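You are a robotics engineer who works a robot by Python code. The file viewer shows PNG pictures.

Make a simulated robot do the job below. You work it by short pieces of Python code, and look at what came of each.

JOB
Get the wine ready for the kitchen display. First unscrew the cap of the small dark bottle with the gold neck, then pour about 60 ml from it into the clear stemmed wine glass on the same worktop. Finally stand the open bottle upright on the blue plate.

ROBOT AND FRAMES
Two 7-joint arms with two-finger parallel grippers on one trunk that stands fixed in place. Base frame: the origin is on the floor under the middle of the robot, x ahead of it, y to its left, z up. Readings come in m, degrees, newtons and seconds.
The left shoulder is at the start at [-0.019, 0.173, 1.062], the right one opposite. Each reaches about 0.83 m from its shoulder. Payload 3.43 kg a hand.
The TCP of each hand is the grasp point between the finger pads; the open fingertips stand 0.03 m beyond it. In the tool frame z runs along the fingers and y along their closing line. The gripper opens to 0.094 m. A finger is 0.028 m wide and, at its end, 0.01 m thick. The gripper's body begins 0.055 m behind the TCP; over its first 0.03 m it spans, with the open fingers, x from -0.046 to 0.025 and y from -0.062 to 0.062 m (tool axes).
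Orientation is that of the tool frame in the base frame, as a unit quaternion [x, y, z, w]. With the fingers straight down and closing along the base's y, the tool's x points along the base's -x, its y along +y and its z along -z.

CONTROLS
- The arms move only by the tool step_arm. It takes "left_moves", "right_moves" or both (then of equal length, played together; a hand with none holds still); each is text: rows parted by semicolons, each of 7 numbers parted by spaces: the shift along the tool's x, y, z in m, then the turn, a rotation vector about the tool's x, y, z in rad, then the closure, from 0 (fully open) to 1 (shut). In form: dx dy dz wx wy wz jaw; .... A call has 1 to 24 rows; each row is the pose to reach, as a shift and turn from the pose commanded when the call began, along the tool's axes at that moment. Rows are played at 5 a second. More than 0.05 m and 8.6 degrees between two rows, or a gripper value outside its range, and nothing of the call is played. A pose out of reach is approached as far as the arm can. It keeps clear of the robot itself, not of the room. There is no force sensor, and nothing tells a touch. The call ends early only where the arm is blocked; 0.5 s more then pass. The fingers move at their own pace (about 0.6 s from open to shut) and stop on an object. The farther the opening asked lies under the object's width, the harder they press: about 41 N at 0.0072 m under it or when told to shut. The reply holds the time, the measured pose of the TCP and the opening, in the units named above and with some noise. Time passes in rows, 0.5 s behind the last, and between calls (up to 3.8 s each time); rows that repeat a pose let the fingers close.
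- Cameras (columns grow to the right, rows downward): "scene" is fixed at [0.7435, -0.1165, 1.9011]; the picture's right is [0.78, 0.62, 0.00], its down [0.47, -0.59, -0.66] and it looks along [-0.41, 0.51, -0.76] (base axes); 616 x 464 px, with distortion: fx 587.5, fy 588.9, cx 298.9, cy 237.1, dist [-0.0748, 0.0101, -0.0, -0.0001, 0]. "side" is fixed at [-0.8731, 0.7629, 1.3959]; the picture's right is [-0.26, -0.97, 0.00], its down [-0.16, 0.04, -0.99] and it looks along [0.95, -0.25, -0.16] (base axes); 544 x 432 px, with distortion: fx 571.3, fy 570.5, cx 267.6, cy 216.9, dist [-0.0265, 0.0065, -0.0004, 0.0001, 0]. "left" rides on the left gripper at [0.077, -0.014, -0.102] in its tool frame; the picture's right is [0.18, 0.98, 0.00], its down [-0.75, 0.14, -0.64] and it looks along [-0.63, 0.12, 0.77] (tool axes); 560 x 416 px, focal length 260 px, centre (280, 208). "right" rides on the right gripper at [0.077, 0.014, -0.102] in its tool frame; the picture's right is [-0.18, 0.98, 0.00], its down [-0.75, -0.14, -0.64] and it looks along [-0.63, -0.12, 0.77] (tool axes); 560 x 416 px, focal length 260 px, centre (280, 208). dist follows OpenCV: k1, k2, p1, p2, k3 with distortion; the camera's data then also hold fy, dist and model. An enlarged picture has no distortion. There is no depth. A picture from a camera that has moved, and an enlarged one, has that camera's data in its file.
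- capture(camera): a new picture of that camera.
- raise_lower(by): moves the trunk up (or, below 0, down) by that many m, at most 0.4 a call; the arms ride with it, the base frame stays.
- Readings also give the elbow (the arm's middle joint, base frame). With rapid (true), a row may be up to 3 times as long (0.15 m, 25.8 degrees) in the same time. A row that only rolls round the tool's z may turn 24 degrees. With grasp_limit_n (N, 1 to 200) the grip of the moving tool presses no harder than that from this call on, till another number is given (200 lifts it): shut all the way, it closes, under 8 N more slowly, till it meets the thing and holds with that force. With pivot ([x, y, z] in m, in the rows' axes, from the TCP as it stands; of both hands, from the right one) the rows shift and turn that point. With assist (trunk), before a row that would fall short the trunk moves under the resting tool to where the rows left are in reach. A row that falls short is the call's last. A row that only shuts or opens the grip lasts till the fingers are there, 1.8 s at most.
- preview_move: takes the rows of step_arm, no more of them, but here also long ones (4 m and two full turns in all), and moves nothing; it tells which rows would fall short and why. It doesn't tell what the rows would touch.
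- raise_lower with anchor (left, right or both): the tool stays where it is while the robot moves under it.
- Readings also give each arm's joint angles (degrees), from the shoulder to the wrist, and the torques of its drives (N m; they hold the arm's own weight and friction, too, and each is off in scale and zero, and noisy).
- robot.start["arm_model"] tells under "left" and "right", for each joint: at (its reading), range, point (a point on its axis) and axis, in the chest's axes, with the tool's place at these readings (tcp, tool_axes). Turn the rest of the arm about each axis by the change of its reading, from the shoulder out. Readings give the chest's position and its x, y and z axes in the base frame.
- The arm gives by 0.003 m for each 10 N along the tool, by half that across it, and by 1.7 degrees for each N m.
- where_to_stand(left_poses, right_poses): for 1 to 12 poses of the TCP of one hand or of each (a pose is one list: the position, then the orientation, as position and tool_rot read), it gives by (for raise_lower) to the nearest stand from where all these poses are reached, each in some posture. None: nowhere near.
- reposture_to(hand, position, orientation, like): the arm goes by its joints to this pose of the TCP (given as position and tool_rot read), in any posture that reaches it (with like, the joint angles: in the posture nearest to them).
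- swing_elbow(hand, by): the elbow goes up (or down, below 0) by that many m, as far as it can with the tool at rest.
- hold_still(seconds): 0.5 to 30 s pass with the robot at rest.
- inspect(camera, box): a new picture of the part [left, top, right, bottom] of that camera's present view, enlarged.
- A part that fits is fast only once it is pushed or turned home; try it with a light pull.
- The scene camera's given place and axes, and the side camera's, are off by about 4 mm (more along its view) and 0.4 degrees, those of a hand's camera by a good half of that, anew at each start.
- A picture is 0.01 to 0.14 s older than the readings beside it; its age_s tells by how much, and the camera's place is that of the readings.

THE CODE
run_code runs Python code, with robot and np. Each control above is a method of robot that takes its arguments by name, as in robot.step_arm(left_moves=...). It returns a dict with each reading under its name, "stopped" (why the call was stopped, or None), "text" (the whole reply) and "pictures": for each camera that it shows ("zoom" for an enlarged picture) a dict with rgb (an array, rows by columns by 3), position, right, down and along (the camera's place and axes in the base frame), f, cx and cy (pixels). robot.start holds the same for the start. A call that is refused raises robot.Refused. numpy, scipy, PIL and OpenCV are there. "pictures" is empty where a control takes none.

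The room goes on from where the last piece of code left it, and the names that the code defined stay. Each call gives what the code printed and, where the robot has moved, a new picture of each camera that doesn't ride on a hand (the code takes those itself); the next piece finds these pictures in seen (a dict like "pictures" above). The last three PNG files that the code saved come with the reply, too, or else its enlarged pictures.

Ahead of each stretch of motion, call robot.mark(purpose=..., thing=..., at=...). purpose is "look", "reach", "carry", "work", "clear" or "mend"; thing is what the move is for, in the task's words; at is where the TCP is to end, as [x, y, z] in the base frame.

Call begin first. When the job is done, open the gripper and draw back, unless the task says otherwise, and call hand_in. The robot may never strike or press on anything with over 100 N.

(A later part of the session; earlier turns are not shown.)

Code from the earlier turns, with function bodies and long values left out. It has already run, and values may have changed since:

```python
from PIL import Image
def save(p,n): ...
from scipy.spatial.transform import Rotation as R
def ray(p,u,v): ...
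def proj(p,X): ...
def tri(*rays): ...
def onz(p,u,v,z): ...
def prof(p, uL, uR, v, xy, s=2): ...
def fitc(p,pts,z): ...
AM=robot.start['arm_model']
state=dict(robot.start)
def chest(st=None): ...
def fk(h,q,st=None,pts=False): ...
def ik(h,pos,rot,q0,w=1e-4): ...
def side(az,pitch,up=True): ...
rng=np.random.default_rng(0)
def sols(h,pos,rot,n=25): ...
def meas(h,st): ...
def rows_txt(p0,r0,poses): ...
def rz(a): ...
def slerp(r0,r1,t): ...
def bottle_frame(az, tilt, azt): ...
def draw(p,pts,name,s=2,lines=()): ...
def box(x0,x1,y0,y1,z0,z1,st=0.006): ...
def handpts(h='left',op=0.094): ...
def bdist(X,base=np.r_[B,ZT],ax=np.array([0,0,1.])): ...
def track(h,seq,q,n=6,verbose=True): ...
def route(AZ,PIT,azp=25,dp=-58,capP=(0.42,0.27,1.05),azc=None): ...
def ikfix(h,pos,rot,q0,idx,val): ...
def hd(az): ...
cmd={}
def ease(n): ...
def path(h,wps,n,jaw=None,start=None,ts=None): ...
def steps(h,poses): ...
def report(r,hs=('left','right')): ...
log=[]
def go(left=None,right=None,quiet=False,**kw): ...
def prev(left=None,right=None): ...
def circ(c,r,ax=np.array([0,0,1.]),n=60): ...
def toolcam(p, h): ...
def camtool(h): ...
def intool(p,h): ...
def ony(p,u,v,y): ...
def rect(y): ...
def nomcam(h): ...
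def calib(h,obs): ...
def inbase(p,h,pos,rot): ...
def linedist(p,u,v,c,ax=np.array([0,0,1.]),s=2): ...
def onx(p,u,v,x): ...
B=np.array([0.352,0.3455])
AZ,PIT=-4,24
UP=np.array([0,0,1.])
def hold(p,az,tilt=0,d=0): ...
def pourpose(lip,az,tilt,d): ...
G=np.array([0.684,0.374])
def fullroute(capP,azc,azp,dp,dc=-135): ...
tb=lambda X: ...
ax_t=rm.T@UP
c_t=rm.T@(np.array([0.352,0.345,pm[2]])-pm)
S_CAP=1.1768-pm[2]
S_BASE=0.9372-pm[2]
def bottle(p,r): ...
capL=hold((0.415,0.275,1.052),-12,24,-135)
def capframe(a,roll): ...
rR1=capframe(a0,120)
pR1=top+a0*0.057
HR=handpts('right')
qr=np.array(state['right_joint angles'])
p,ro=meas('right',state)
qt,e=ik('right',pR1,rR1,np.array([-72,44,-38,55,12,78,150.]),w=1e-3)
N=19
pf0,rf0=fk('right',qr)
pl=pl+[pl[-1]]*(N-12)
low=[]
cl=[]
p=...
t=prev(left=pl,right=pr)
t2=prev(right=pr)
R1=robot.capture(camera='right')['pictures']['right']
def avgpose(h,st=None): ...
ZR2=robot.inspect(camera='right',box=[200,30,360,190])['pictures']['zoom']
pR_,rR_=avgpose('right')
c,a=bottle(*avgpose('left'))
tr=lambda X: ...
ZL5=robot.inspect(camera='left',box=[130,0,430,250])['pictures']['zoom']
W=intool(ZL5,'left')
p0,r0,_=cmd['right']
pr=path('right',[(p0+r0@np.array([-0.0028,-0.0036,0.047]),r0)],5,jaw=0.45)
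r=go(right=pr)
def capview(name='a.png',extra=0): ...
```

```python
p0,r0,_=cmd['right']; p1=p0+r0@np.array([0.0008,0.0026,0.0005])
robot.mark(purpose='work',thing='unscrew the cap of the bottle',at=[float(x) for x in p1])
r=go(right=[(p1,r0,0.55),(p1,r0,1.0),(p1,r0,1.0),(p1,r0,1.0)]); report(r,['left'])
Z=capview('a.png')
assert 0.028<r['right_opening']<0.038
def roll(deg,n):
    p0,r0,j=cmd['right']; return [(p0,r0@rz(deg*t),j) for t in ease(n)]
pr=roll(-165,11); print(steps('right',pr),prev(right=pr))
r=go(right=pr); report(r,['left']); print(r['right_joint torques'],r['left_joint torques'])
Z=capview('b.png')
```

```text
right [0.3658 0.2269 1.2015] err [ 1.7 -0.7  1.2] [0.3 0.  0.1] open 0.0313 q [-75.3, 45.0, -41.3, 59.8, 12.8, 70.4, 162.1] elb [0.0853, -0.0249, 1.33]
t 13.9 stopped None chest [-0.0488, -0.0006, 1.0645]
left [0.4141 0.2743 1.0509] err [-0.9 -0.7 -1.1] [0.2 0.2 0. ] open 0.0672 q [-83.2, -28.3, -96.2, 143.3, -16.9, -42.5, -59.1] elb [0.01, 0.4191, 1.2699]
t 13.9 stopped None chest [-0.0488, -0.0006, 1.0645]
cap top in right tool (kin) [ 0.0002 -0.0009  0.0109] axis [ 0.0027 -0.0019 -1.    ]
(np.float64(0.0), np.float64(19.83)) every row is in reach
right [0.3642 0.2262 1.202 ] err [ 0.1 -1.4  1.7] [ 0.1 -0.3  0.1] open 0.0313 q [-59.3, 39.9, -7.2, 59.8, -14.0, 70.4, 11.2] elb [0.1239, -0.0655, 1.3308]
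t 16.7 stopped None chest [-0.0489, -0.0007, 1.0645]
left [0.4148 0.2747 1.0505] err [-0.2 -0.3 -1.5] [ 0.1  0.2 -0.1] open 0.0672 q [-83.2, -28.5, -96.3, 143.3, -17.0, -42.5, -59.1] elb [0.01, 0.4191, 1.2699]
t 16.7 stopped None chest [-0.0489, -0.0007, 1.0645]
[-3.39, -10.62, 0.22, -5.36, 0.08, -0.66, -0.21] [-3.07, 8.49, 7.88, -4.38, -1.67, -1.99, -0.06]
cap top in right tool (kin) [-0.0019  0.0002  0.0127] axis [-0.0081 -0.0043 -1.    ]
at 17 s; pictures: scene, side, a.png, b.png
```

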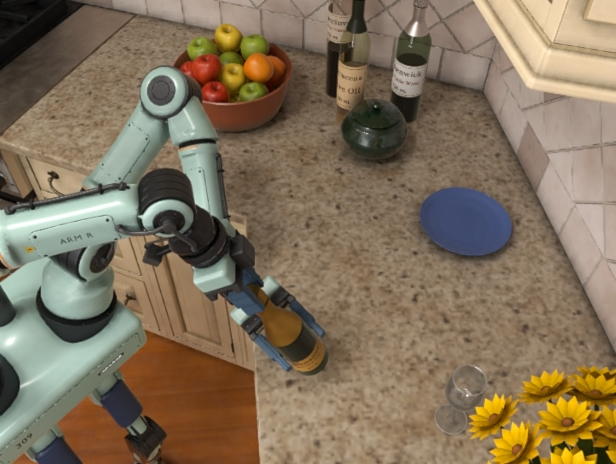

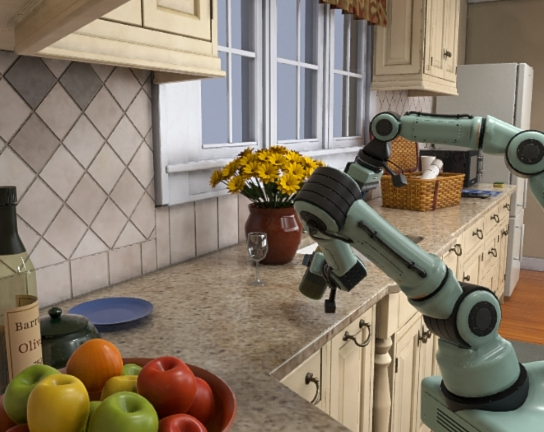

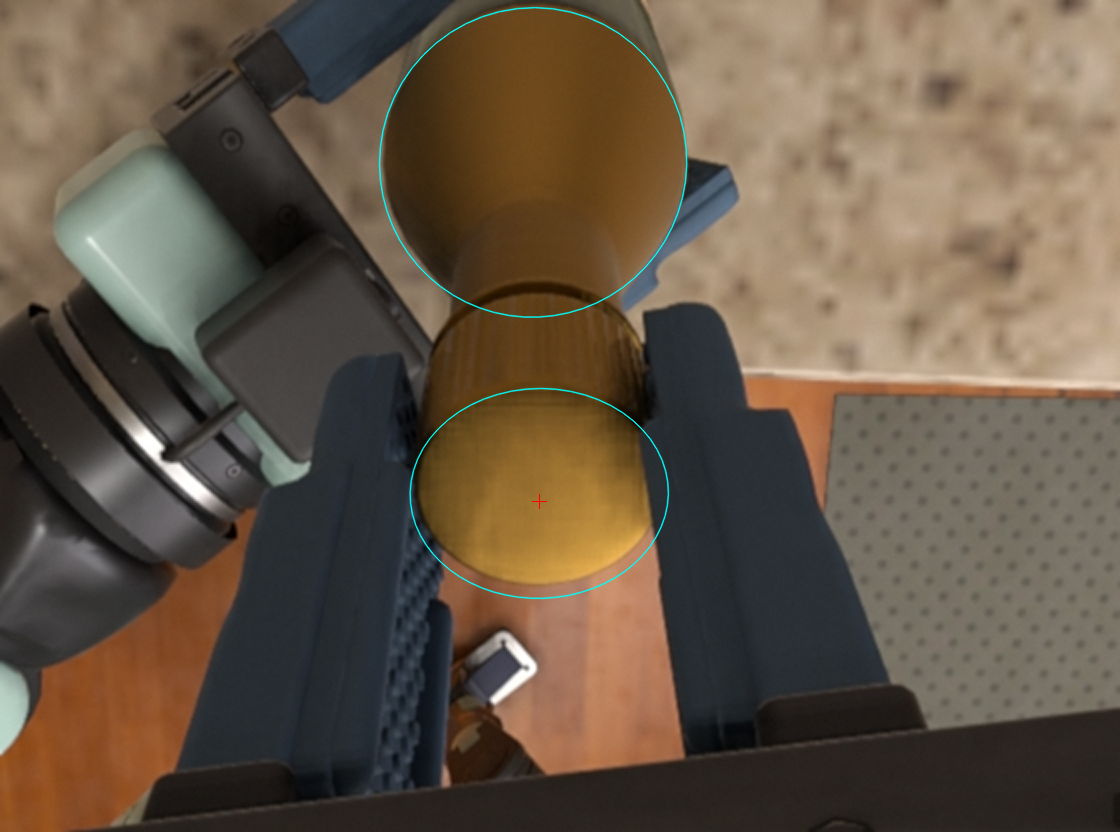

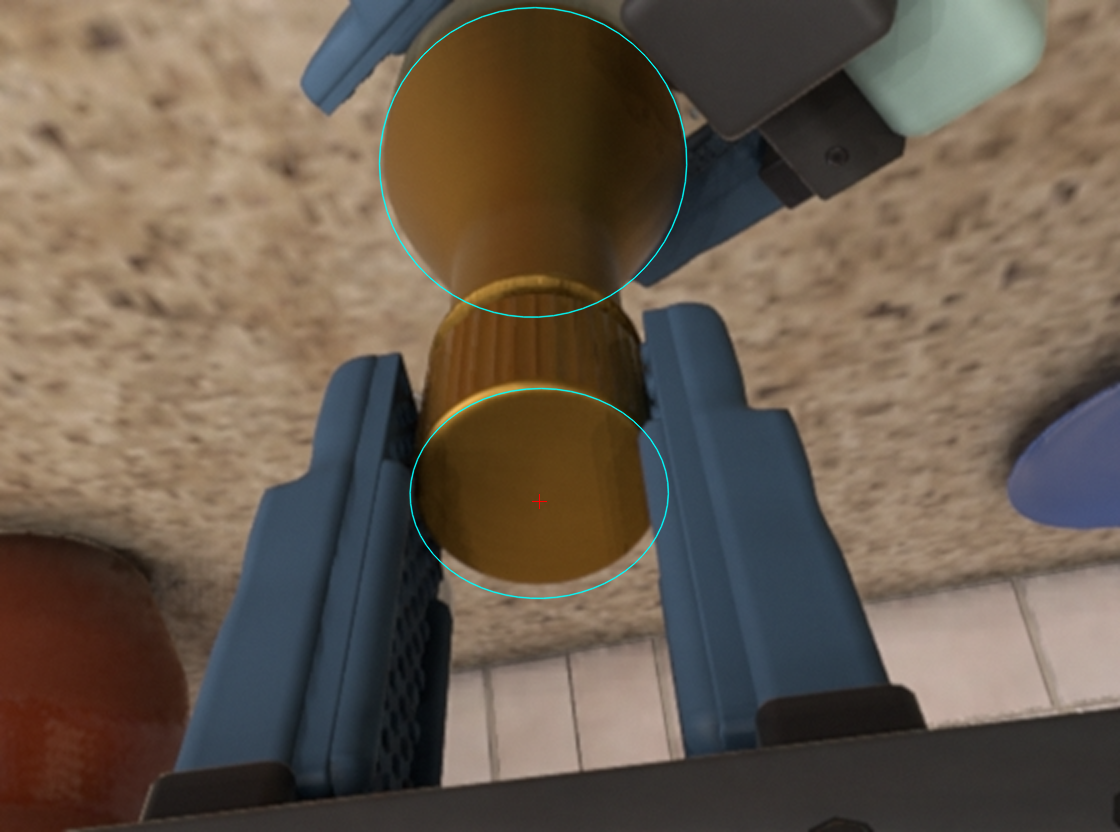

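```python
print([l for l in r['text'].split('\n') if 'allow' in l])
p0,r0,j=cmd['right']
pr=[(p0+r0@np.array([0,0,-0.003*t]),r0@rz(-178*t),j) for t in ease(12)]
print(steps('right',pr),prev(right=pr))
try:
    r=go(right=pr)
except robot.Refused as e:
    print('refused',e); r=go(right=roll(-178,12))
report(r,['left']); print([l for l in r['text'].split('\n') if 'allow' in l or 'reach' in l]); print(r['right_joint torques'],r['left_joint torques'])
Z=capview('b.png')
ZN=robot.inspect(camera='scene',box=[210,250,310,350])['pictures']['zoom']; save(ZN,'n.png')
```

```text
["right joints allow a turn about the tool's z of: [180.0, -200.0]"]
(np.float64(0.0003), np.float64(19.52)) every row is in reach
right [0.3634 0.226  1.2041] err [ 0.2 -0.8  1.1] [-0.2  0.3 -0.3] open 0.0313 q [-42.7, 41.4, 25.8, 60.2, -37.1, 75.5, -155.6] elb [0.1632, -0.0905, 1.3201]
t 19.5 stopped None chest [-0.0488, -0.0005, 1.0645]
left [0.4148 0.2746 1.0509] err [-0.2 -0.4 -1.1] [-0.  -0.1  0. ] open 0.0672 q [-83.3, -28.7, -96.3, 143.4, -17.3, -42.7, -59.2] elb [0.0094, 0.4194, 1.2695]
t 19.5 stopped None chest [-0.0488, -0.0005, 1.0645]
["right joints allow a turn about the tool's z of: [360.0, -20.0]"]
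[-3.08, -12.26, 2.23, -4.35, -0.47, -0.56, -0.25] [-2.68, 9.34, 7.45, -4.26, -1.26, -1.99, -0.05]
cap top in right tool (kin) [ 0.001  -0.0002  0.0145] axis [ 0.003   0.0029 -1.    ]
at 20 s; pictures: scene, side, b.png, n.png
```

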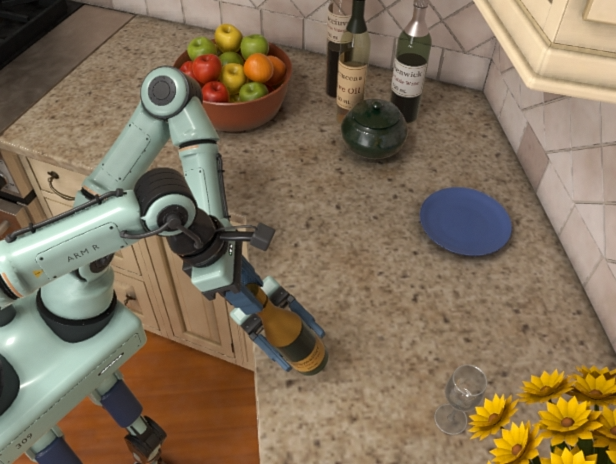

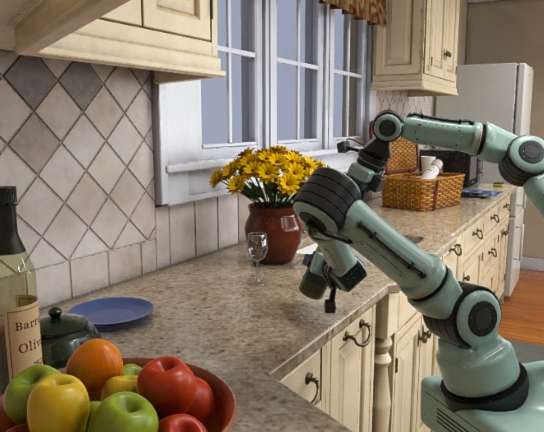

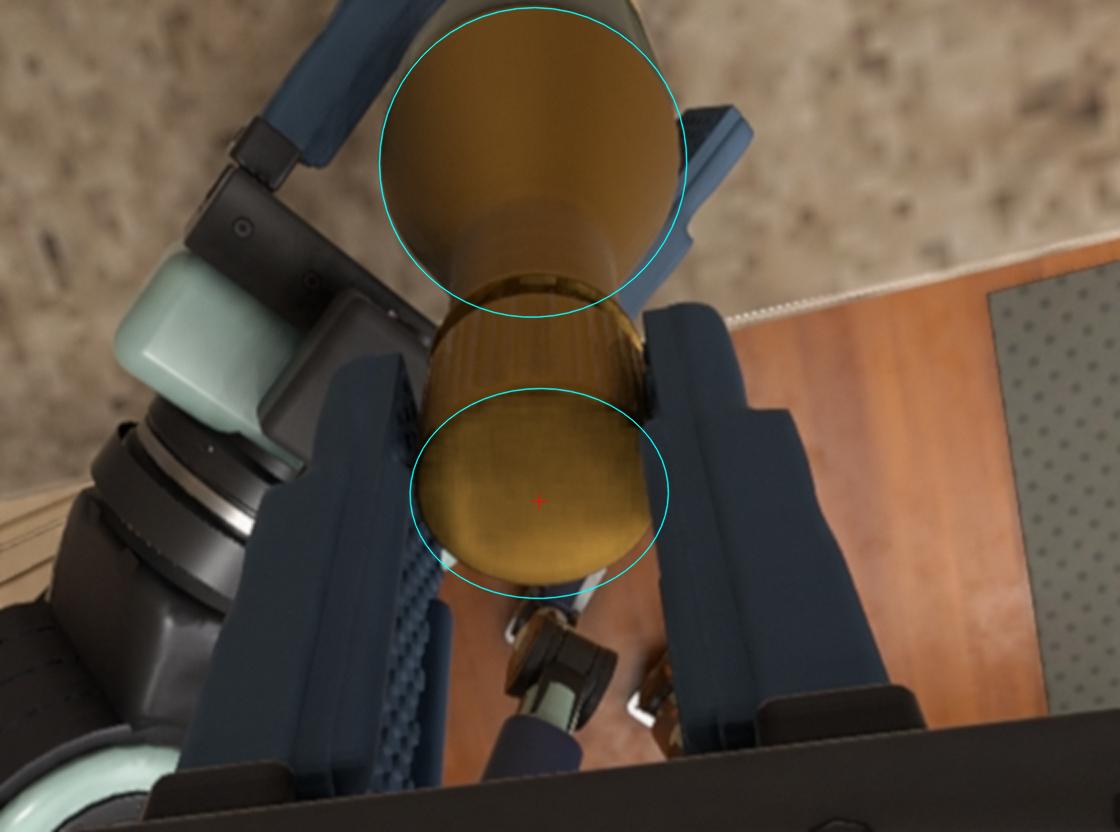

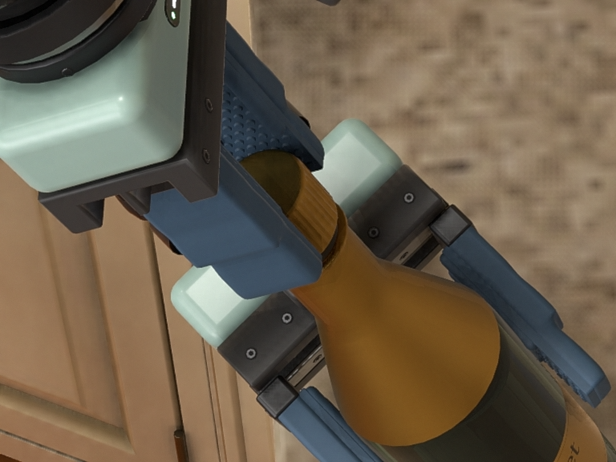

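```python
p0,r0,j=cmd['right']
pr=[(p0+r0@np.array([0,0,-0.007*t]),r0@rz(-9*t),j) for t in ease(3)]
r=go(right=pr); report(r,['left']); print(r['right_joint torques'],r['left_joint torques'])
Z=capview('b.png')
ZN=robot.inspect(camera='scene',box=[210,250,310,350])['pictures']['zoom']; save(ZN,'n.png')
```

```text
right [0.3628 0.2245 1.2105] err [ 1.6 -0.2  1.1] [-0.1  0.3  0.1] open 0.0313 q [-42.3, 41.6, 27.4, 58.9, -37.9, 77.0, -164.4] elb [0.1655, -0.0864, 1.3154]
t 20.5 stopped None chest [-0.0488, -0.0007, 1.0645]
left [0.4134 0.2744 1.0518] err [-1.6 -0.6 -0.2] [ 0.2 -0.  -0.1] open 0.0672 q [-83.0, -28.6, -96.1, 143.3, -17.2, -42.5, -59.0] elb [0.0094, 0.4194, 1.2695]
t 20.5 stopped None chest [-0.0488, -0.0007, 1.0645]
[-4.3, -13.53, 2.73, -5.46, -0.36, -0.59, -0.26] [-2.68, 8.43, 6.46, -3.88, -1.23, -1.77, -0.15]
cap top in right tool (kin) [-0.0003 -0.0019  0.0197] axis [ 0.0076 -0.0008 -1.    ]
at 20 s; pictures: scene, side, b.png, n.png
```

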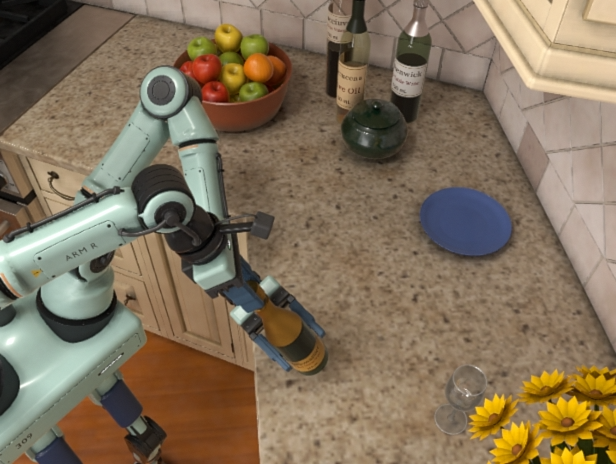

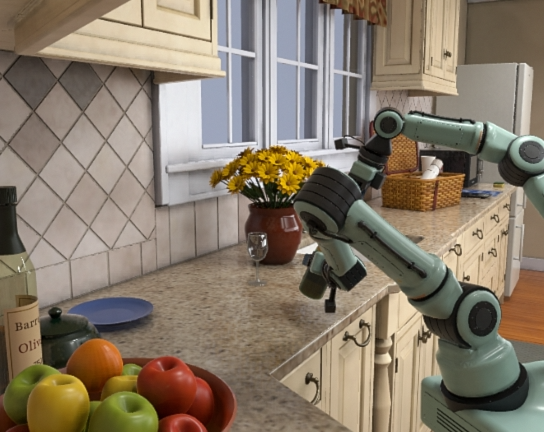

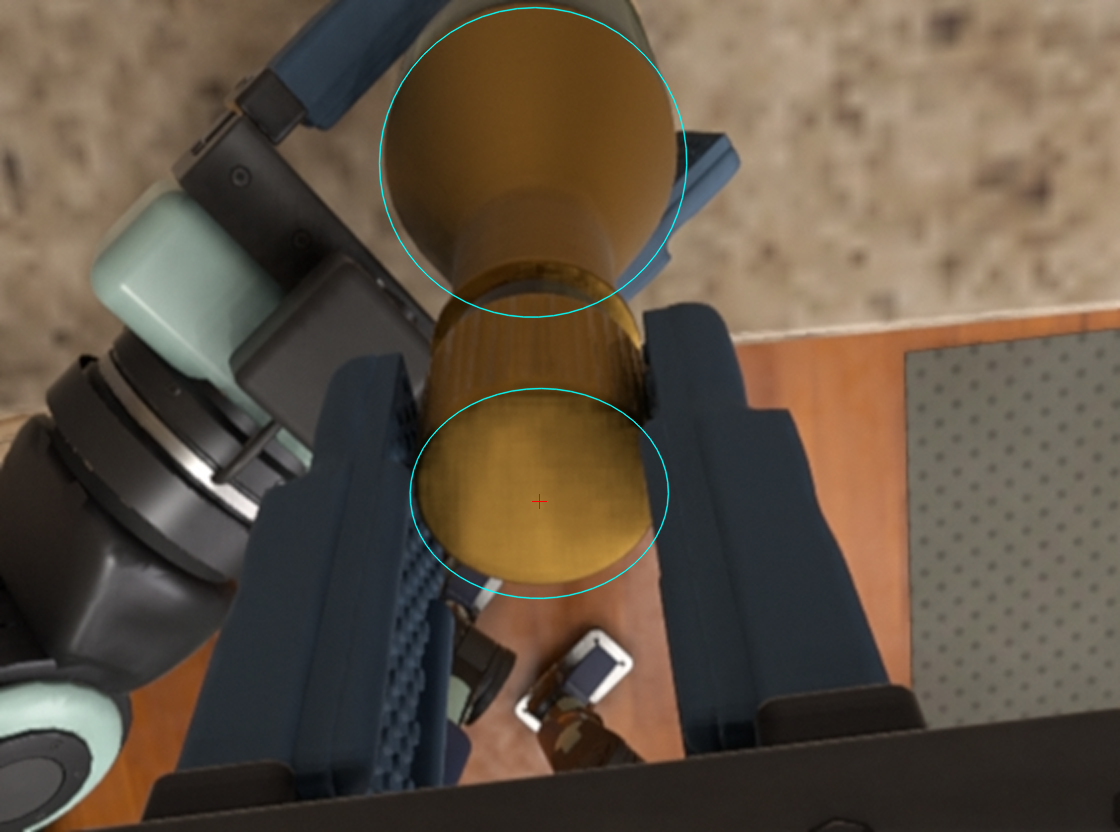

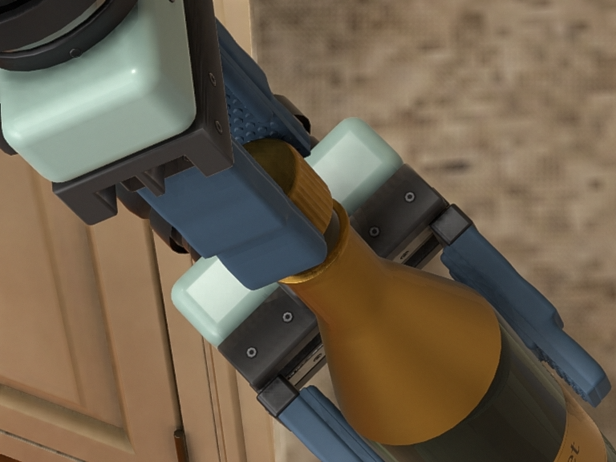

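```python
p0,r0,j=cmd['right']
capspot=np.array([0.447,0.217,0.973])
robot.mark(purpose='carry',thing='cap of the bottle, to the worktop',at=[float(x) for x in capspot])
pr=path('right',[(p0+r0@np.array([0,0,-0.022]),r0@rz(4)),(p0+r0@np.array([0,0,-0.036])+[0.008,-0.016,-0.003],r0@rz(22))],6,ts=[0.5,1.0])
print(steps('right',pr)); t=prev(right=pr); print(t); assert 'fall short' not in t
r=go(right=pr); report(r,['left'])
ZM=robot.inspect(camera='right',box=[190,30,390,230])['pictures']['zoom']; ZM_pose=meas('right',r); ZM_left=meas('left',r)
Image.fromarray(ZM['rgb']).resize((1120,832),Image.BICUBIC).save('m.png')
ZN=robot.inspect(camera='scene',box=[210,250,310,350])['pictures']['zoom']; Image.fromarray(ZN['rgb']).resize((1232,924),Image.BICUBIC).save('n.png')
```

```text
(np.float64(0.0089), np.float64(7.44))
every row is in reach
right [0.3606 0.1969 1.2406] err [ 1.7 -1.5  1.3] [-0.4  0.3  0.1] open 0.0313 q [-43.0, 37.5, 24.5, 57.9, -34.4, 80.4, -145.7] elb [0.1525, -0.1022, 1.326]
t 22.2 stopped None chest [-0.0488, -0.0007, 1.0645]
left [0.4132 0.2743 1.0516] err [-1.8 -0.7 -0.4] [ 0.1 -0.1  0.1] open 0.0672 q [-83.1, -28.7, -96.2, 143.4, -17.3, -42.7, -59.2] elb [0.0094, 0.4194, 1.2695]
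t 22.2 stopped None chest [-0.0488, -0.0007, 1.0645]
at 22 s; pictures: scene, side, m.png, n.png
```

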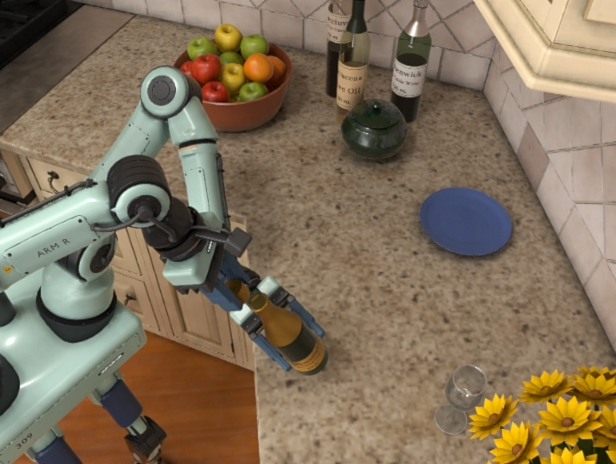

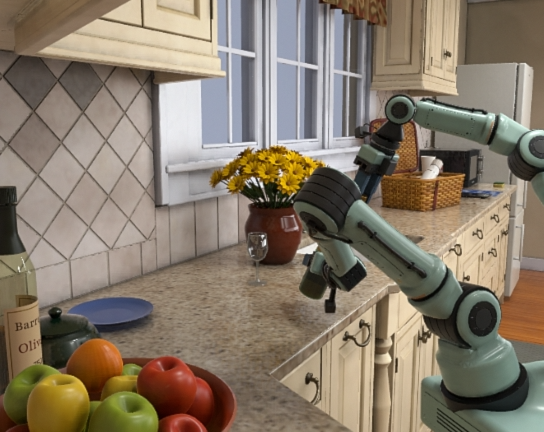

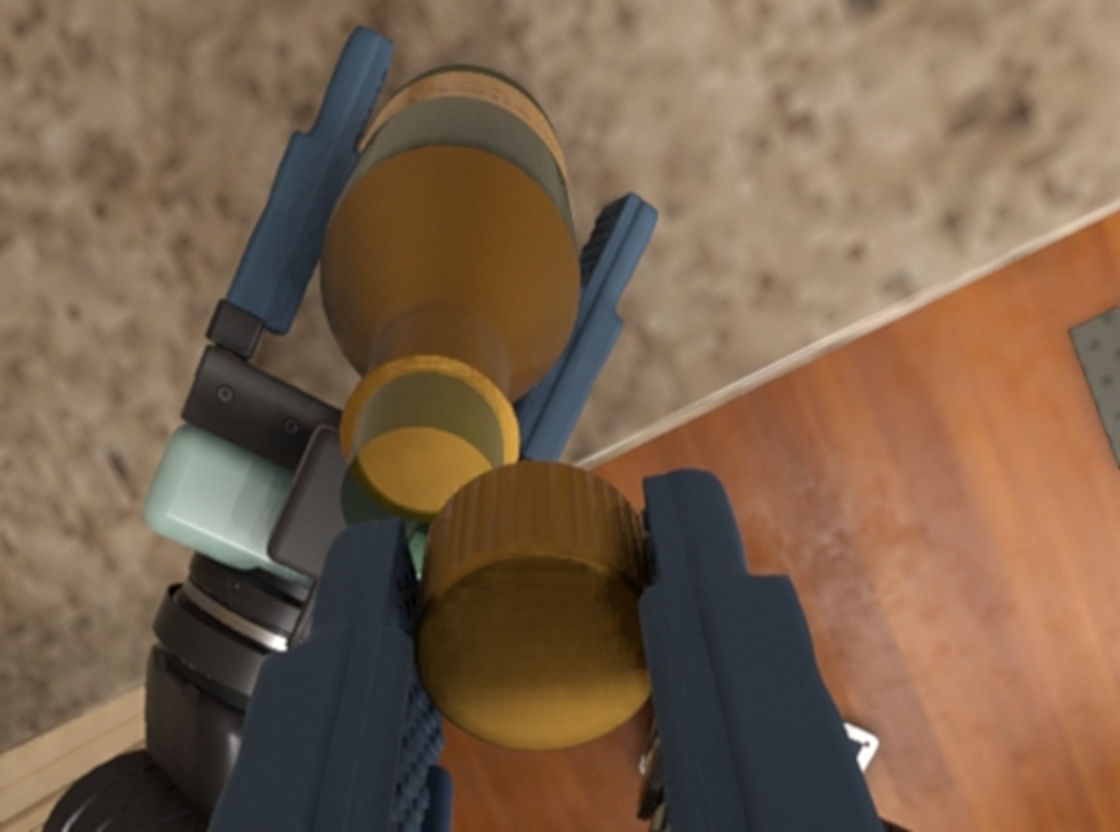

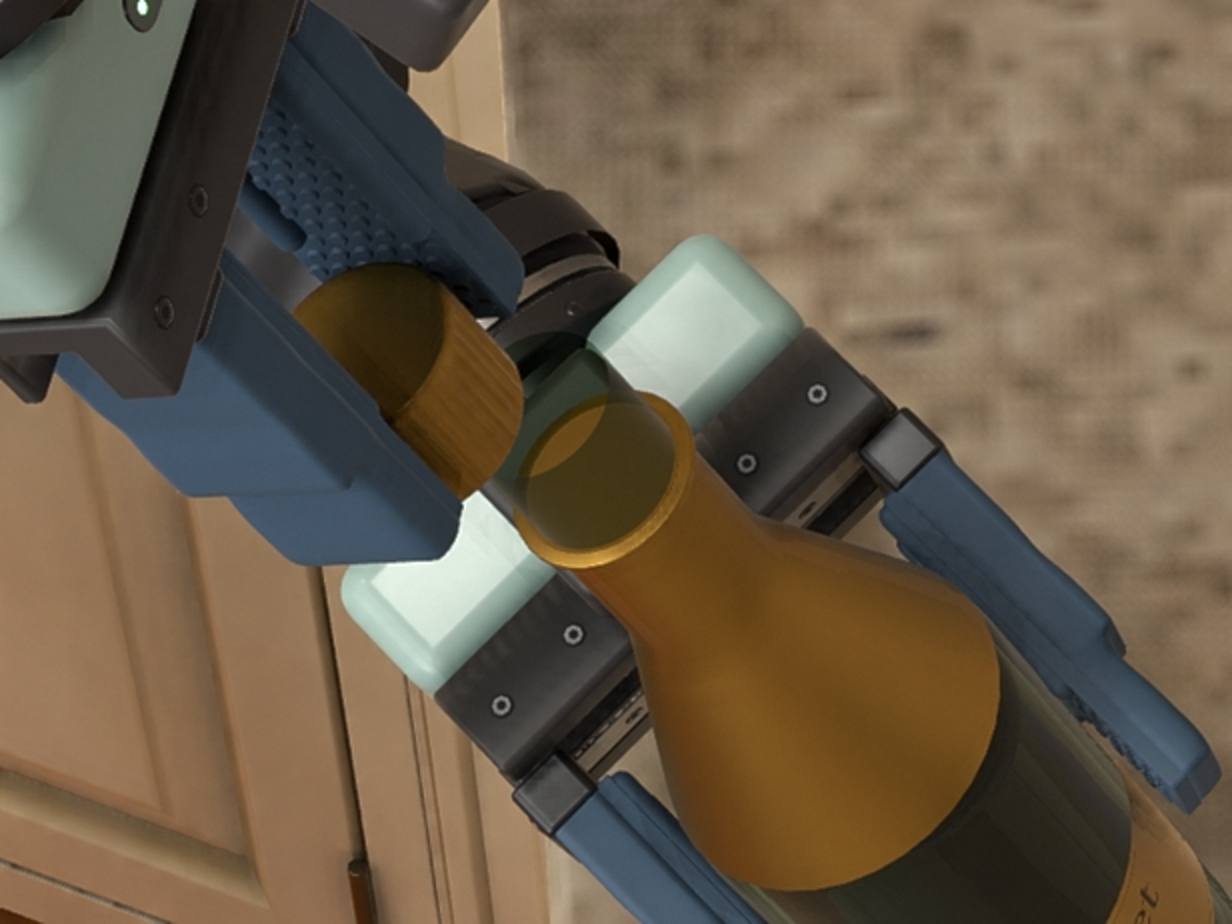

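```python
from scipy.spatial import cKDTree
S_LIP=S_CAP-0.003
def pourpose(lip,az,tilt,d):
    T=bottle_frame(0,tilt,d); ro=T@side(az,PIT,False); a=ro@ax_t
    dn=-UP+a*a[2]; dn=dn/np.linalg.norm(dn)
    low=ro@c_t+a*S_LIP+0.013*dn
    return (np.array(lip)-low,ro,1.0)
azp,dp=25,-52
wait=hold([0.525,0.47,1.055],20,14,dp)
N=18
pl=path('left',[hold([0.455,0.365,1.054],0,12,-110)[:2],wait[:2]],N,ts=[0.4,1.0])
qr=np.array(state['right_joint angles'])
rC=capframe(UP,120-352+22+75)
pC=capspot+[0,0,0.008]
p0,r0,_=cmd['right']
pr=path('right',[(np.array([0.405,0.180,1.17]),slerp(r0,rC,0.45)),(np.array([0.443,0.212,1.04]),slerp(r0,rC,0.92)),(pC,rC)],N,ts=[0.4,0.8,1.0])
print(steps('left',pl),steps('right',pr))
HLc=handpts('left',0.067);HRc=np.vstack([handpts('right',0.031),circ([0,0,.036],.0165)])
def clearance(pl,pr,HRc=HRc):
    o=[]
    for (p,r_,_),(p2,r2,_) in zip(pl,pr):
        c,a=bottle(p,r_); X=p2+HRc@r2.T
        o.append((round(float(bdist(X,c+a*S_BASE,a)),3),round(float(cKDTree(p+HLc@r_.T).query(X)[0].min()),3)))
    return o
print(clearance(pl,pr))
track('right',pr[2::3],qr,n=3)
print(prev(right=pr+[(capspot-[0,0,.003],rC,1)]))
lip=np.r_[G,1.10]-0.005*hd(dp)
print(prev(left=pl+[pourpose(lip+[0,0,0.05],azp,45,dp),pourpose(lip,azp,72,dp),pourpose(lip,azp,86,dp),pourpose(lip,azp,100,dp),pourpose(lip,azp,120,dp)]))
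print(prev(left=pl,right=pr))
```

```text
(np.float64(0.0164), np.float64(2.84)) (np.float64(0.0279), np.float64(7.63))
[(0.018, 0.108), (0.02, 0.106), (0.024, 0.104), (0.038, 0.104), (0.059, 0.101), (0.081, 0.1), (0.096, 0.1), (0.104, 0.1), (0.112, 0.1), (0.119, 0.102), (0.123, 0.09), (0.128, 0.085), (0.138, 0.086), (0.146, 0.09), (0.151, 0.093), (0.158, 0.094), (0.164, 0.093), (0.168, 0.092)]
[0.372 0.189 1.226] [ -43.   39.   22.   57.  -34.   82. -139.] 0.0 [ 0.16 -0.1   1.32]
[0.393 0.181 1.195] [ -43.   43.   19.   54.  -33.   84. -128.] 0.0 [ 0.17 -0.08  1.31]
[0.416 0.184 1.143] [ -43.   52.   14.   47.  -31.   87. -113.] 0.0 [ 0.19 -0.05  1.28]
[0.438 0.206 1.068] [-43.  68.  11.  27. -29.  94. -99.] 0.001 [0.22 0.   1.2 ]
[0.446 0.215 1.012] [-42.  77.  11.  21. -28.  94. -92.] 0.001 [0.22 0.02 1.16]
[0.447 0.217 0.981] [-40.  77.  10.  25. -27.  90. -89.] 0.0 [0.23 0.01 1.16]
every row is in reach
left hand would fall short: row 20, 21, 22, 23 (row 20: joint 1, 7 at its end (1 is at the shoulder); short by 0.007 m and 7.0 degrees; another posture of the arm reaches the last pose; with assist the robot looks for a place from which the rows are in reach)
every row is in reach
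at 22 s; pictures: scene, side
```

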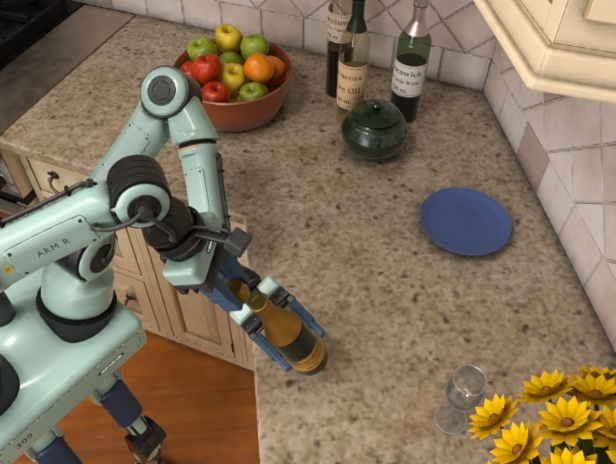

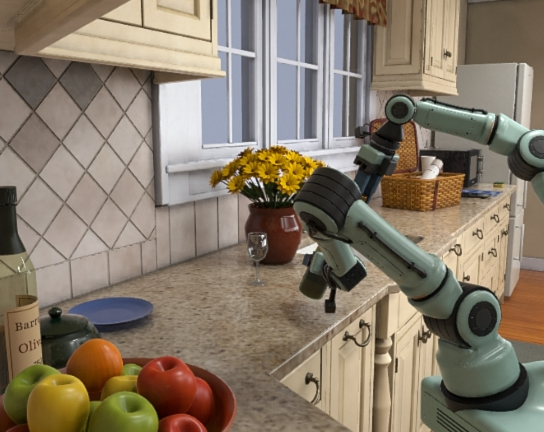

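```python
def pourtest(azp,dp):
    lip=np.r_[G,1.10]-0.005*hd(dp)
    return [pourpose(lip+[0,0,0.05],azp,45,dp),pourpose(lip,azp,72,dp),pourpose(lip,azp,86,dp),pourpose(lip,azp,100,dp),pourpose(lip,azp,120,dp)]
def short(t): return t.replace('left hand would fall short','SHORT')[:130]
for azp,dp in [(25,-52),(25,-58),(10,-65),(0,-60),(-10,-70),(40,-50),(10,-45)]:
    w=hold([0.53,0.46,1.05],azp,15,dp); m=hold([0.46,0.36,1.05],(-12+azp)/2-5,10,-90)
    print(azp,dp,'coarse',short(prev(left=[m,w]+pourtest(azp,dp))))
    print('      fine',short(prev(left=path('left',[m[:2],w[:2]],18,ts=[.4,1])+pourtest(azp,dp))))
```

```text
25 -52 coarse SHORT: row 4, 5, 6, 7 (row 4: joint 1 at its end (1 is at the shoulder); short by 0.023 m and 20.0 degrees; another posture of the
      fine SHORT: row 20, 21, 22, 23 (row 20: joint 1, 7 at its end (1 is at the shoulder); short by 0.007 m and 7.0 degrees; another posture
25 -58 coarse SHORT: row 5, 6, 7 (row 5: joint 1, 7 at its end (1 is at the shoulder); short by 0.024 m and 9.0 degrees; another posture of the 
      fine SHORT: row 21, 22, 23 (row 21: joint 1, 7 at its end (1 is at the shoulder); short by 0.018 m and 7.0 degrees; another posture of 
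10 -65 coarse SHORT: row 4, 5, 6, 7 (row 4: joint 1, 7 at its end (1 is at the shoulder); short by 0.008 m and 6.0 degrees; another posture of t
      fine SHORT: row 20, 21, 22, 23 (row 20: joint 1, 7 at its end (1 is at the shoulder); short by 0.008 m and 7.0 degrees; another posture
0 -60 coarse SHORT: row 4, 5, 6, 7 (row 4: joint 1 at its end (1 is at the shoulder); short by 0.016 m and 13.0 degrees; another posture of the
      fine SHORT: row 20, 21, 22, 23 (row 20: joint 1 at its end (1 is at the shoulder); short by 0.016 m and 13.0 degrees; another posture o
-10 -70 coarse SHORT: row 4, 5, 6, 7 (row 4: joint 1 at its end (1 is at the shoulder); short by 0.032 m and 25.0 degrees; another posture of the
      fine SHORT: row 20, 21, 22, 23 (row 20: joint 1 at its end (1 is at the shoulder); short by 0.032 m and 25.0 degrees; another posture o
40 -50 coarse SHORT: row 3, 4, 5, 6, 7 (row 3: joint 1 at its end (1 is at the shoulder); short by 0.016 m and 6.0 degrees; another posture of t
      fine SHORT: row 19, 20, 21, 22, 23 (row 19: joint 1 at its end (1 is at the shoulder); short by 0.017 m and 7.0 degrees; another postur
10 -45 coarse SHORT: row 4, 5, 6, 7 (row 4: joint 1, 7 at its end (1 is at the shoulder); short by 0.03 m and 24.0 degrees; no clear posture rea
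      fine SHORT: row 20, 21, 22, 23 (row 20: joint 1, 7 at its end (1 is at the shoulder); short by 0.03 m and 25.0 degrees; no clear postur
at 22 s; pictures: scene, side
```

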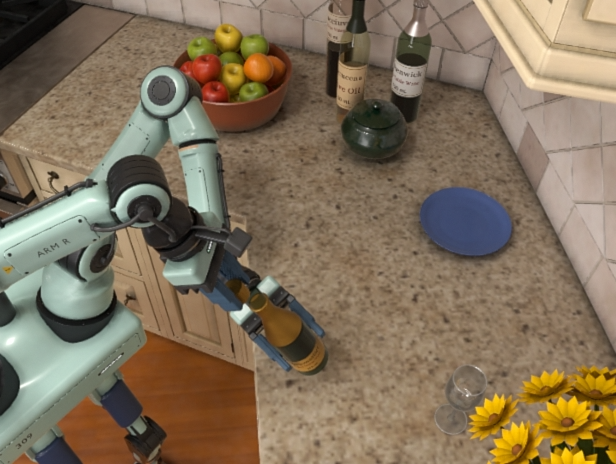

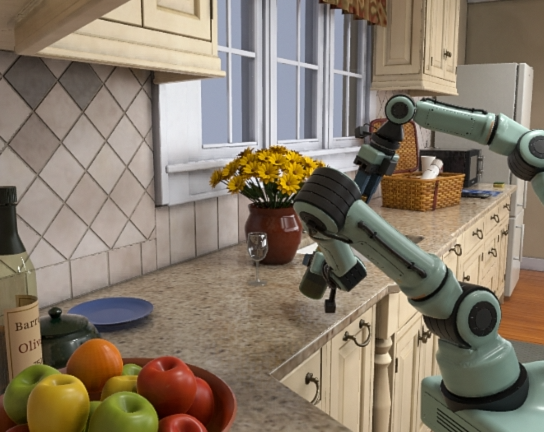

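```python
import time
def rod(a,t):
    K=np.array([[0,-a[2],a[1]],[a[2],0,-a[0]],[-a[1],a[0],0]]);return np.eye(3)+np.sin(t)*K+(1-np.cos(t))*K@K
class Arm:
    def __init__(s,h):
        m=AM[h]; s.a=np.array(m['axis']);s.a/=np.linalg.norm(s.a,axis=1)[:,None];s.p=np.array(m['point']);s.at=np.radians(m['at']);s.rg=np.radians(m['range']);s.tcp=np.array(m['tcp']);s.T=R.from_matrix(np.array(m['tool_axes']).T).as_matrix()
        s.c,C=chest();s.C=R.from_matrix(C).as_matrix()
    def fkj(s,q):
        Rm=s.C;t=s.c;ps=[];ax=[]
        for i in range(7):
            ps.append(Rm@s.p[i]+t);ax.append(Rm@s.a[i]);Ri=rod(s.a[i],q[i]-s.at[i]);t=t+Rm@(s.p[i]-Ri@s.p[i]);Rm=Rm@Ri
        p=Rm@s.tcp+t;ps=np.array(ps);ax=np.array(ax)
        return p,Rm@s.T,np.vstack([np.cross(ax,p-ps).T,ax.T*0.3]),ps
    def follow(s,q,poses,it=2):
        q=np.radians(q);out=[];em=0
        for p1,r1,*_ in poses:
            for k in range(it):
                p,r,J,ps=s.fkj(q);E=r1@r.T;w=.5*np.array([E[2,1]-E[1,2],E[0,2]-E[2,0],E[1,0]-E[0,1]])
                e=np.r_[p1-p,w*.3];q=np.clip(q+J.T@np.linalg.solve(J@J.T+1e-5*np.eye(6),e),s.rg[:,0],s.rg[:,1])
            em=max(em,np.linalg.norm(e));out.append(np.degrees(q))
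        return np.array(out),em
AL=Arm('left');AR=Arm('right')
qn=np.array(state['left_joint angles']); res=[];t0=time.time()
azp,dp=25,-52; wait=hold([0.525,0.47,1.055],20,14,dp)
while time.time()-t0<25:
    m=hold([rng.uniform(.38,.48),rng.uniform(.27,.42),rng.uniform(1.04,1.14)],rng.uniform(0,60),rng.uniform(0,15),rng.uniform(-180,60))
    pl=path('left',[m[:2],wait[:2]],30,ts=[.5,1])
    Q,e=AL.follow(qn,pl)
    if Q[-1,1]>0 and e<0.004 and Q[:,3].max()<145.5:
        cost=np.abs(np.diff(np.vstack([qn,Q]),axis=0)).max()
        L=sum(np.linalg.norm(pl[i+1][0]-pl[i][0])+0.2*np.linalg.norm(R.from_matrix(pl[i][1].T@pl[i+1][1]).as_rotvec()) for i in range(29))
        res.append((L,cost,m,Q))
res.sort(key=lambda a:a[0]);print(len(res))
for L,c_,m,Q in res[:12]:
    z=m[1][:,2];a=m[1]@ax_t;print(round(L,3),round(c_),m[0].round(3),'az',round(np.degrees(np.arctan2(z[1],z[0]))),'pit',round(np.degrees(-np.arcsin(z[2]))),a.round(2),Q[14].round(),Q[-1].round())
```

```text
75
0.4 8 [0.444 0.314 1.084] az 11 pit 28 [ 0.08 -0.07  0.99] [-60.  -4. -69. 130.  27. -23. -52.] [-10.  23. -43. 102. -10. -15.  -7.]
0.402 7 [0.44  0.294 1.097] az 26 pit 25 [ 0.1  -0.17  0.98] [-74.   3. -73. 132.  51. -39. -63.] [ -4.  21. -35. 102.  -0. -14. -19.]
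0.404 7 [0.434 0.309 1.065] az 13 pit 30 [ 0.12 -0.01  0.99] [-66.  -2. -75. 133.  31. -24. -49.] [-11.  23. -44. 102. -11. -15.  -6.]
0.408 11 [0.438 0.35  1.081] az 10 pit 34 [ 0.19 -0.09  0.98] [-35.  -3. -50. 125.  37.  -9. -66.] [ -9.  22. -41. 102.  -7. -14. -11.]
0.412 5 [0.465 0.326 1.103] az 19 pit 25 [ 0.05 -0.09  0.99] [-69.   5. -79. 126.  32. -24. -46.] [ -6.  21. -37. 102.  -3. -14. -16.]
0.418 10 [0.401 0.276 1.051] az 6 pit 35 [ 0.2  -0.16  0.97] [-45.  -8. -50. 139.  38. -22. -69.] [-10.  23. -43. 102.  -9. -15.  -8.]
0.419 6 [0.448 0.303 1.106] az 15 pit 21 [-0.02 -0.1   0.99] [-67.  -5. -70. 132.  32. -34. -54.] [ -9.  22. -41. 102.  -7. -14. -10.]
0.42 10 [0.438 0.352 1.093] az 13 pit 35 [ 0.21 -0.07  0.98] [-24.  -4. -37. 123.  62. -11. -88.] [  4.  19. -24. 102.  11. -15. -34.]
0.42 9 [0.468 0.394 1.117] az 27 pit 30 [ 0.17 -0.11  0.98] [-48.   4. -62. 115.  64. -19. -83.] [  7.  19. -20. 102.  14. -15. -38.]
0.421 14 [0.447 0.364 1.09 ] az 14 pit 37 [ 0.25 -0.08  0.97] [ -21.   -1.  -36.  120.   78.   -9. -104.] [ 15.  18. -11. 102.  21. -16. -47.]
0.424 9 [0.441 0.327 1.119] az 12 pit 24 [ 0.02 -0.1   0.99] [-46. -10. -53. 129.  34. -23. -63.] [ -6.  21. -38. 102.  -4. -14. -15.]
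0.431 10 [0.428 0.372 1.124] az 12 pit 29 [ 0.12 -0.13  0.98] [-14.  -9. -30. 124.  43.  -9. -75.] [ -2.  20. -32. 102.   3. -14. -24.]
at 22 s; pictures: none, as the robot has not moved
```

```python
N=19
p0,r0,_=cmd['right']
pr=path('right',[(np.array([0.385,0.150,1.20]),slerp(r0,rC,0.35)),(np.array([0.438,0.200,1.04]),slerp(r0,rC,0.9)),(pC,rC)],N,ts=[0.33,0.8,1.0])
print(steps('right',pr),prev(right=pr))
cands=[]
for P_,az,ti,d in [((0.44,0.314,1.085),11,6,-40),((0.435,0.33,1.095),14,9,-30),((0.43,0.345,1.10),14,10,-30),((0.425,0.34,1.11),16,10,-30),((0.44,0.35,1.11),22,10,-35)]:
    m=hold(P_,az,ti,d); pl=path('left',[m[:2],wait[:2]],N,ts=[.5,1])
    fine=path('left',[m[:2],wait[:2]],40,ts=[.5,1]); Q,e=AL.follow(qn,fine)
    cl=np.array(clearance(pl,pr))
    print(P_,az,Q[20].round(),Q[-1].round(),cl.min(0),cl[3:].min(0),short(prev(left=pl+pourtest(azp,dp))));cands.append(pl)
```

```text
(np.float64(0.0299), np.float64(7.06)) every row is in reach
(0.44, 0.314, 1.085) 11 [-59.  -3. -67. 130.  34. -25. -56.] [ -8.  22. -40. 102.  -6. -14. -12.] [0.014 0.033] [0.031 0.033] SHORT: row 21, 22, 23, 24 (row 21: joint 1, 7 at its end (1 is at the shoulder); short by 0.004 m and 3.0 degrees; another posture
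(0.435, 0.33, 1.095) 14 [-47.  -5. -54. 128.  51. -25. -73.] [ -4.  21. -35. 102.   0. -14. -20.] [0.014 0.043] [0.036 0.043] SHORT: row 21, 22, 23, 24 (row 21: joint 1, 7 at its end (1 is at the shoulder); short by 0.004 m and 3.0 degrees; another posture
(0.43, 0.345, 1.1) 14 [-40.  -7. -49. 127.  54. -22. -78.] [ -3.  21. -34. 102.   1. -14. -21.] [0.015 0.057] [0.042 0.057] SHORT: row 21, 22, 23, 24 (row 21: joint 1, 7 at its end (1 is at the shoulder); short by 0.004 m and 3.0 degrees; another posture
(0.425, 0.34, 1.11) 16 [-40.  -9. -46. 128.  61. -27. -84.] [ -2.  20. -32. 102.   3. -14. -24.] [0.014 0.051] [0.04  0.051] SHORT: row 21, 22, 23, 24 (row 21: joint 1, 7 at its end (1 is at the shoulder); short by 0.004 m and 3.0 degrees; another posture
(0.44, 0.35, 1.11) 22 [-52.  -4. -58. 125.  60. -31. -79.] [ -1.  20. -31. 102.   4. -14. -25.] [0.014 0.047] [0.043 0.047] SHORT: row 21, 22, 23, 24 (row 21: joint 1, 7 at its end (1 is at the shoulder); short by 0.004 m and 3.0 degrees; another posture
at 22 s; pictures: scene, side
```

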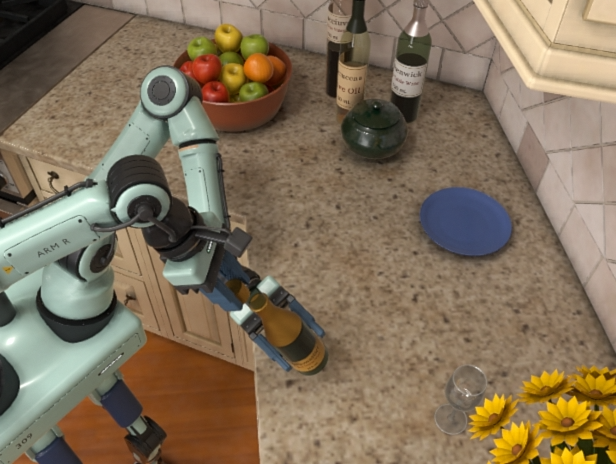

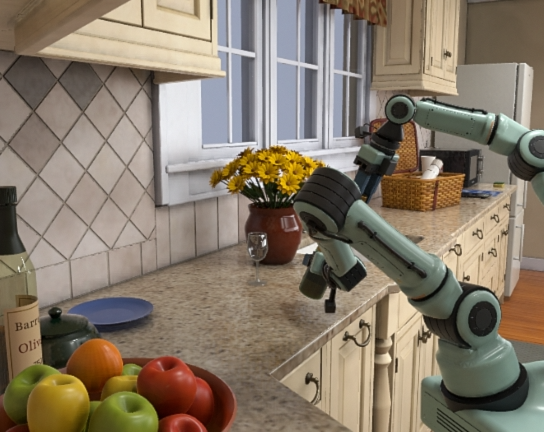

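```python
def cmp(i,h,A,wp=None):
    a=log[i-1] if i>0 else robot.start; b=log[i]
    qa=np.array(a[h+'_joint angles']);qb=np.array(b[h+'_joint angles'])
    pa,ra=A.fkj(np.radians(qa))[:2];pb,rb=A.fkj(np.radians(qb))[:2]
    pp=path(h,[(pb,rb)],40,start=(pa,ra,0)); Q,e=A.follow(qa,pp); print(i,h,'from',qa.round(),'real',qb.round(),'model',Q[-1].round())
for i in (0,1,4): cmp(i,'left',AL)
for i in (4,7,8): cmp(i,'right',AR)
print(len(log))
for P_,az,ti,d in [((0.41,0.345,1.12),14,10,-30),((0.40,0.33,1.13),25,10,-20),((0.42,0.33,1.10),40,10,-20),((0.40,0.36,1.09),10,15,0),((0.385,0.34,1.08),8,12,10),((0.42,0.36,1.14),35,15,0)]:
    m=hold(P_,az,ti,d); pl=path('left',[m[:2],wait[:2]],N,ts=[.5,1])
    fine=path('left',[m[:2],wait[:2]],40,ts=[.5,1]); Q,e=AL.follow(qn,fine)
    cl=np.array(clearance(pl,pr))
    print(P_,az,Q[20].round(),Q[-1].round(),cl.min(0),cl[3:].min(0),short(prev(left=pl+pourtest(azp,dp))))
```

```text
0 left from [ 38. -20.  29.  83. -10. 107. -14.] real [ 16. -36.  -8. 142.   5.  11. -33.] model [ 17. -35.  -8. 143.   6.  11. -34.]
1 left from [ 16. -36.  -8. 142.   5.  11. -33.] real [-54. -34. -78. 143. -10. -19. -50.] model [-53. -32. -79. 143. -16. -19. -42.]
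4 left from [-51. -33. -72. 143.  -9. -17. -48.] real [-83. -29. -96. 143. -17. -43. -59.] model [-83. -29. -96. 143. -17. -43. -60.]
4 right from [-63.  34. -24.  41.  -2. 115.  52.] real [-76.  44. -42.  53.  12.  78. 163.] model [-76.  44. -44.  53.  13.  78. 162.]
7 right from [-75.  45. -41.  60.  13.  70. 162.] real [-59.  40.  -7.  60. -14.  70.  11.] model [-60.  40.  -9.  60. -13.  70.  11.]
8 right from [-59.  40.  -7.  60. -14.  70.  11.] real [ -43.   41.   26.   60.  -37.   76. -156.] model [ -43.   41.   25.   60.  -36.   75. -156.]
11
(0.41, 0.345, 1.12) 14 [-28. -12. -35. 129.  65. -23. -90.] [ -1.  20. -31. 102.   5. -14. -25.] [0.012 0.062] [0.043 0.062] SHORT: row 21, 22, 23, 24 (row 21: joint 1, 7 at its end (1 is at the shoulder); short by 0.004 m and 3.0 degrees; another posture
(0.4, 0.33, 1.13) 25 [-47. -14. -42. 130.  74. -44. -90.] [  0.  20. -29. 102.   6. -14. -27.] [0.008 0.038] [0.036 0.038] SHORT: row 21, 22, 23, 24 (row 21: joint 1, 7 at its end (1 is at the shoulder); short by 0.004 m and 3.0 degrees; another posture
(0.42, 0.33, 1.1) 40 [-111.  -10. -102.  127.   71.  -63.  -74.] [-109.  -31. -115.  102.   51.  -34. -102.] [0.012 0.01 ] [0.033 0.01 ] SHORT: row 21, 22, 23, 24 (row 21: joint 1, 7 at its end (1 is at the shoulder); short by 0.004 m and 3.0 degrees; another posture
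(0.4, 0.36, 1.09) 10 [  22.   -8.    2.  126.  101.   -4. -124.] [ 29.  18.   6. 102.  32. -18. -62.] [0.016 0.085] [0.053 0.085] SHORT: row 24 (row 24: the arm would meet the other arm; short by 0.041 m and 16.0 degrees; another posture of the arm reaches the
(0.385, 0.34, 1.08) 8 [-10. -12. -27. 133.  46.  -7. -70.] [-11.  23. -44. 102. -10. -15.  -6.] [0.016 0.083] [0.045 0.083] SHORT: row 21, 22, 23, 24 (row 21: joint 1, 7 at its end (1 is at the shoulder); short by 0.004 m and 3.0 degrees; another posture
(0.42, 0.36, 1.14) 35 [-51.  -6. -49. 118.  90. -47. -99.] [  8.  19. -19. 102.  16. -15. -40.] [0.01  0.026] [0.056 0.026] SHORT: row 21, 22, 23, 24 (row 21: joint 1, 7 at its end (1 is at the shoulder); short by 0.004 m and 3.0 degrees; another posture
at 22 s; pictures: scene, side
```

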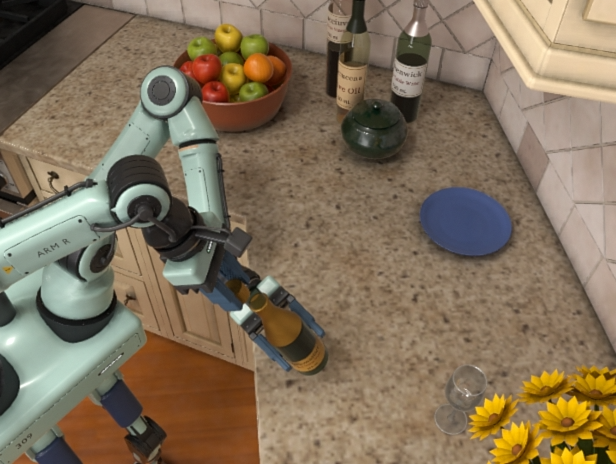

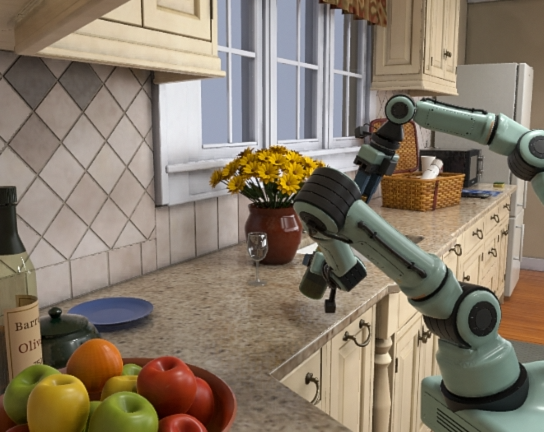

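```python
def pourtest(azp,dp):
    lip=np.r_[G,1.10]-0.005*hd(dp)
    return [pourpose(lip+[0,0,0.05],azp,45,dp),pourpose(lip,azp,72,dp),pourpose(lip,azp,86,dp),pourpose(lip,azp,95,dp)]
for P_,az,ti,d in [((0.40,0.36,1.09),10,15,0),((0.40,0.36,1.09),14,15,0),((0.40,0.36,1.09),6,15,0),((0.41,0.36,1.09),10,17,0),((0.41,0.36,1.10),12,16,0),((0.40,0.35,1.10),12,16,0),((0.40,0.37,1.10),12,14,0),((0.42,0.37,1.10),14,17,0),((0.40,0.36,1.09),10,12,0),((0.40,0.36,1.10),14,18,0)]:
    m=hold(P_,az,ti,d); pl=path('left',[m[:2],wait[:2]],N,ts=[.5,1])
    fine=path('left',[m[:2],wait[:2]],40,ts=[.5,1]); Q,e=AL.follow(qn,fine)
    cl=np.array(clearance(pl,pr))
    print(P_,az,ti,Q[20].round(),Q[-1].round(),cl.min(0),steps('left',pl)[1],short(prev(left=pl+pourtest(azp,dp)))[:70])
```

```text
(0.4, 0.36, 1.09) 10 15 [  22.   -8.    2.  126.  101.   -4. -124.] [ 29.  18.   6. 102.  32. -18. -62.] [0.016 0.085] 5.86 every row is in reach
(0.4, 0.36, 1.09) 14 15 [ -12.   -9.  -26.  127.   82.  -14. -105.] [ 12.  18. -15. 102.  19. -15. -44.] [0.016 0.081] 6.12 SHORT: row 21, 22, 23 (row 21: joint 1, 7 at its end (1 is at the shou
(0.4, 0.36, 1.09) 6 15 [ 25.  -8.   3. 125.  36.   4. -62.] [ 30.  18.   8. 102.  33. -18. -63.] [0.016 0.088] 5.66 every row is in reach
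(0.41, 0.36, 1.09) 10 17 [   7.   -7.  -10.  123.  116.   -8. -139.] [ 29.  18.   6. 102.  32. -18. -62.] [0.016 0.08 ] 6.07 every row is in reach
(0.41, 0.36, 1.1) 12 16 [  -3.   -8.  -18.  123.  104.  -12. -126.] [ 21.  18.  -3. 102.  27. -17. -55.] [0.015 0.076] 6.08 every row is in reach
(0.4, 0.35, 1.1) 12 16 [  -4.  -10.  -17.  126.   99.  -13. -121.] [ 19.  18.  -6. 102.  25. -16. -52.] [0.015 0.073] 6.08 every row is in reach
(0.4, 0.37, 1.1) 12 14 [  17.   -9.   -3.  125.   97.   -5. -119.] [ 25.  18.   1. 102.  29. -17. -58.] [0.015 0.086] 5.88 every row is in reach
(0.42, 0.37, 1.1) 14 17 [ -11.   -6.  -25.  120.  105.  -14. -127.] [ 20.  18.  -5. 102.  26. -16. -53.] [0.016 0.077] 6.31 every row is in reach
(0.4, 0.36, 1.09) 10 12 [ -4.  -9. -22. 128.  56.  -7. -81.] [ -2.  20. -31. 102.   4. -14. -24.] [0.016 0.087] 5.56 SHORT: row 21, 22, 23 (row 21: joint 1, 7 at its end (1 is at the shou
(0.4, 0.36, 1.1) 14 18 [  -8.   -9.  -21.  124.  105.  -17. -127.] [ 20.  18.  -5. 102.  26. -16. -53.] [0.015 0.075] 6.41 every row is in reach
at 22 s; pictures: scene, side
```

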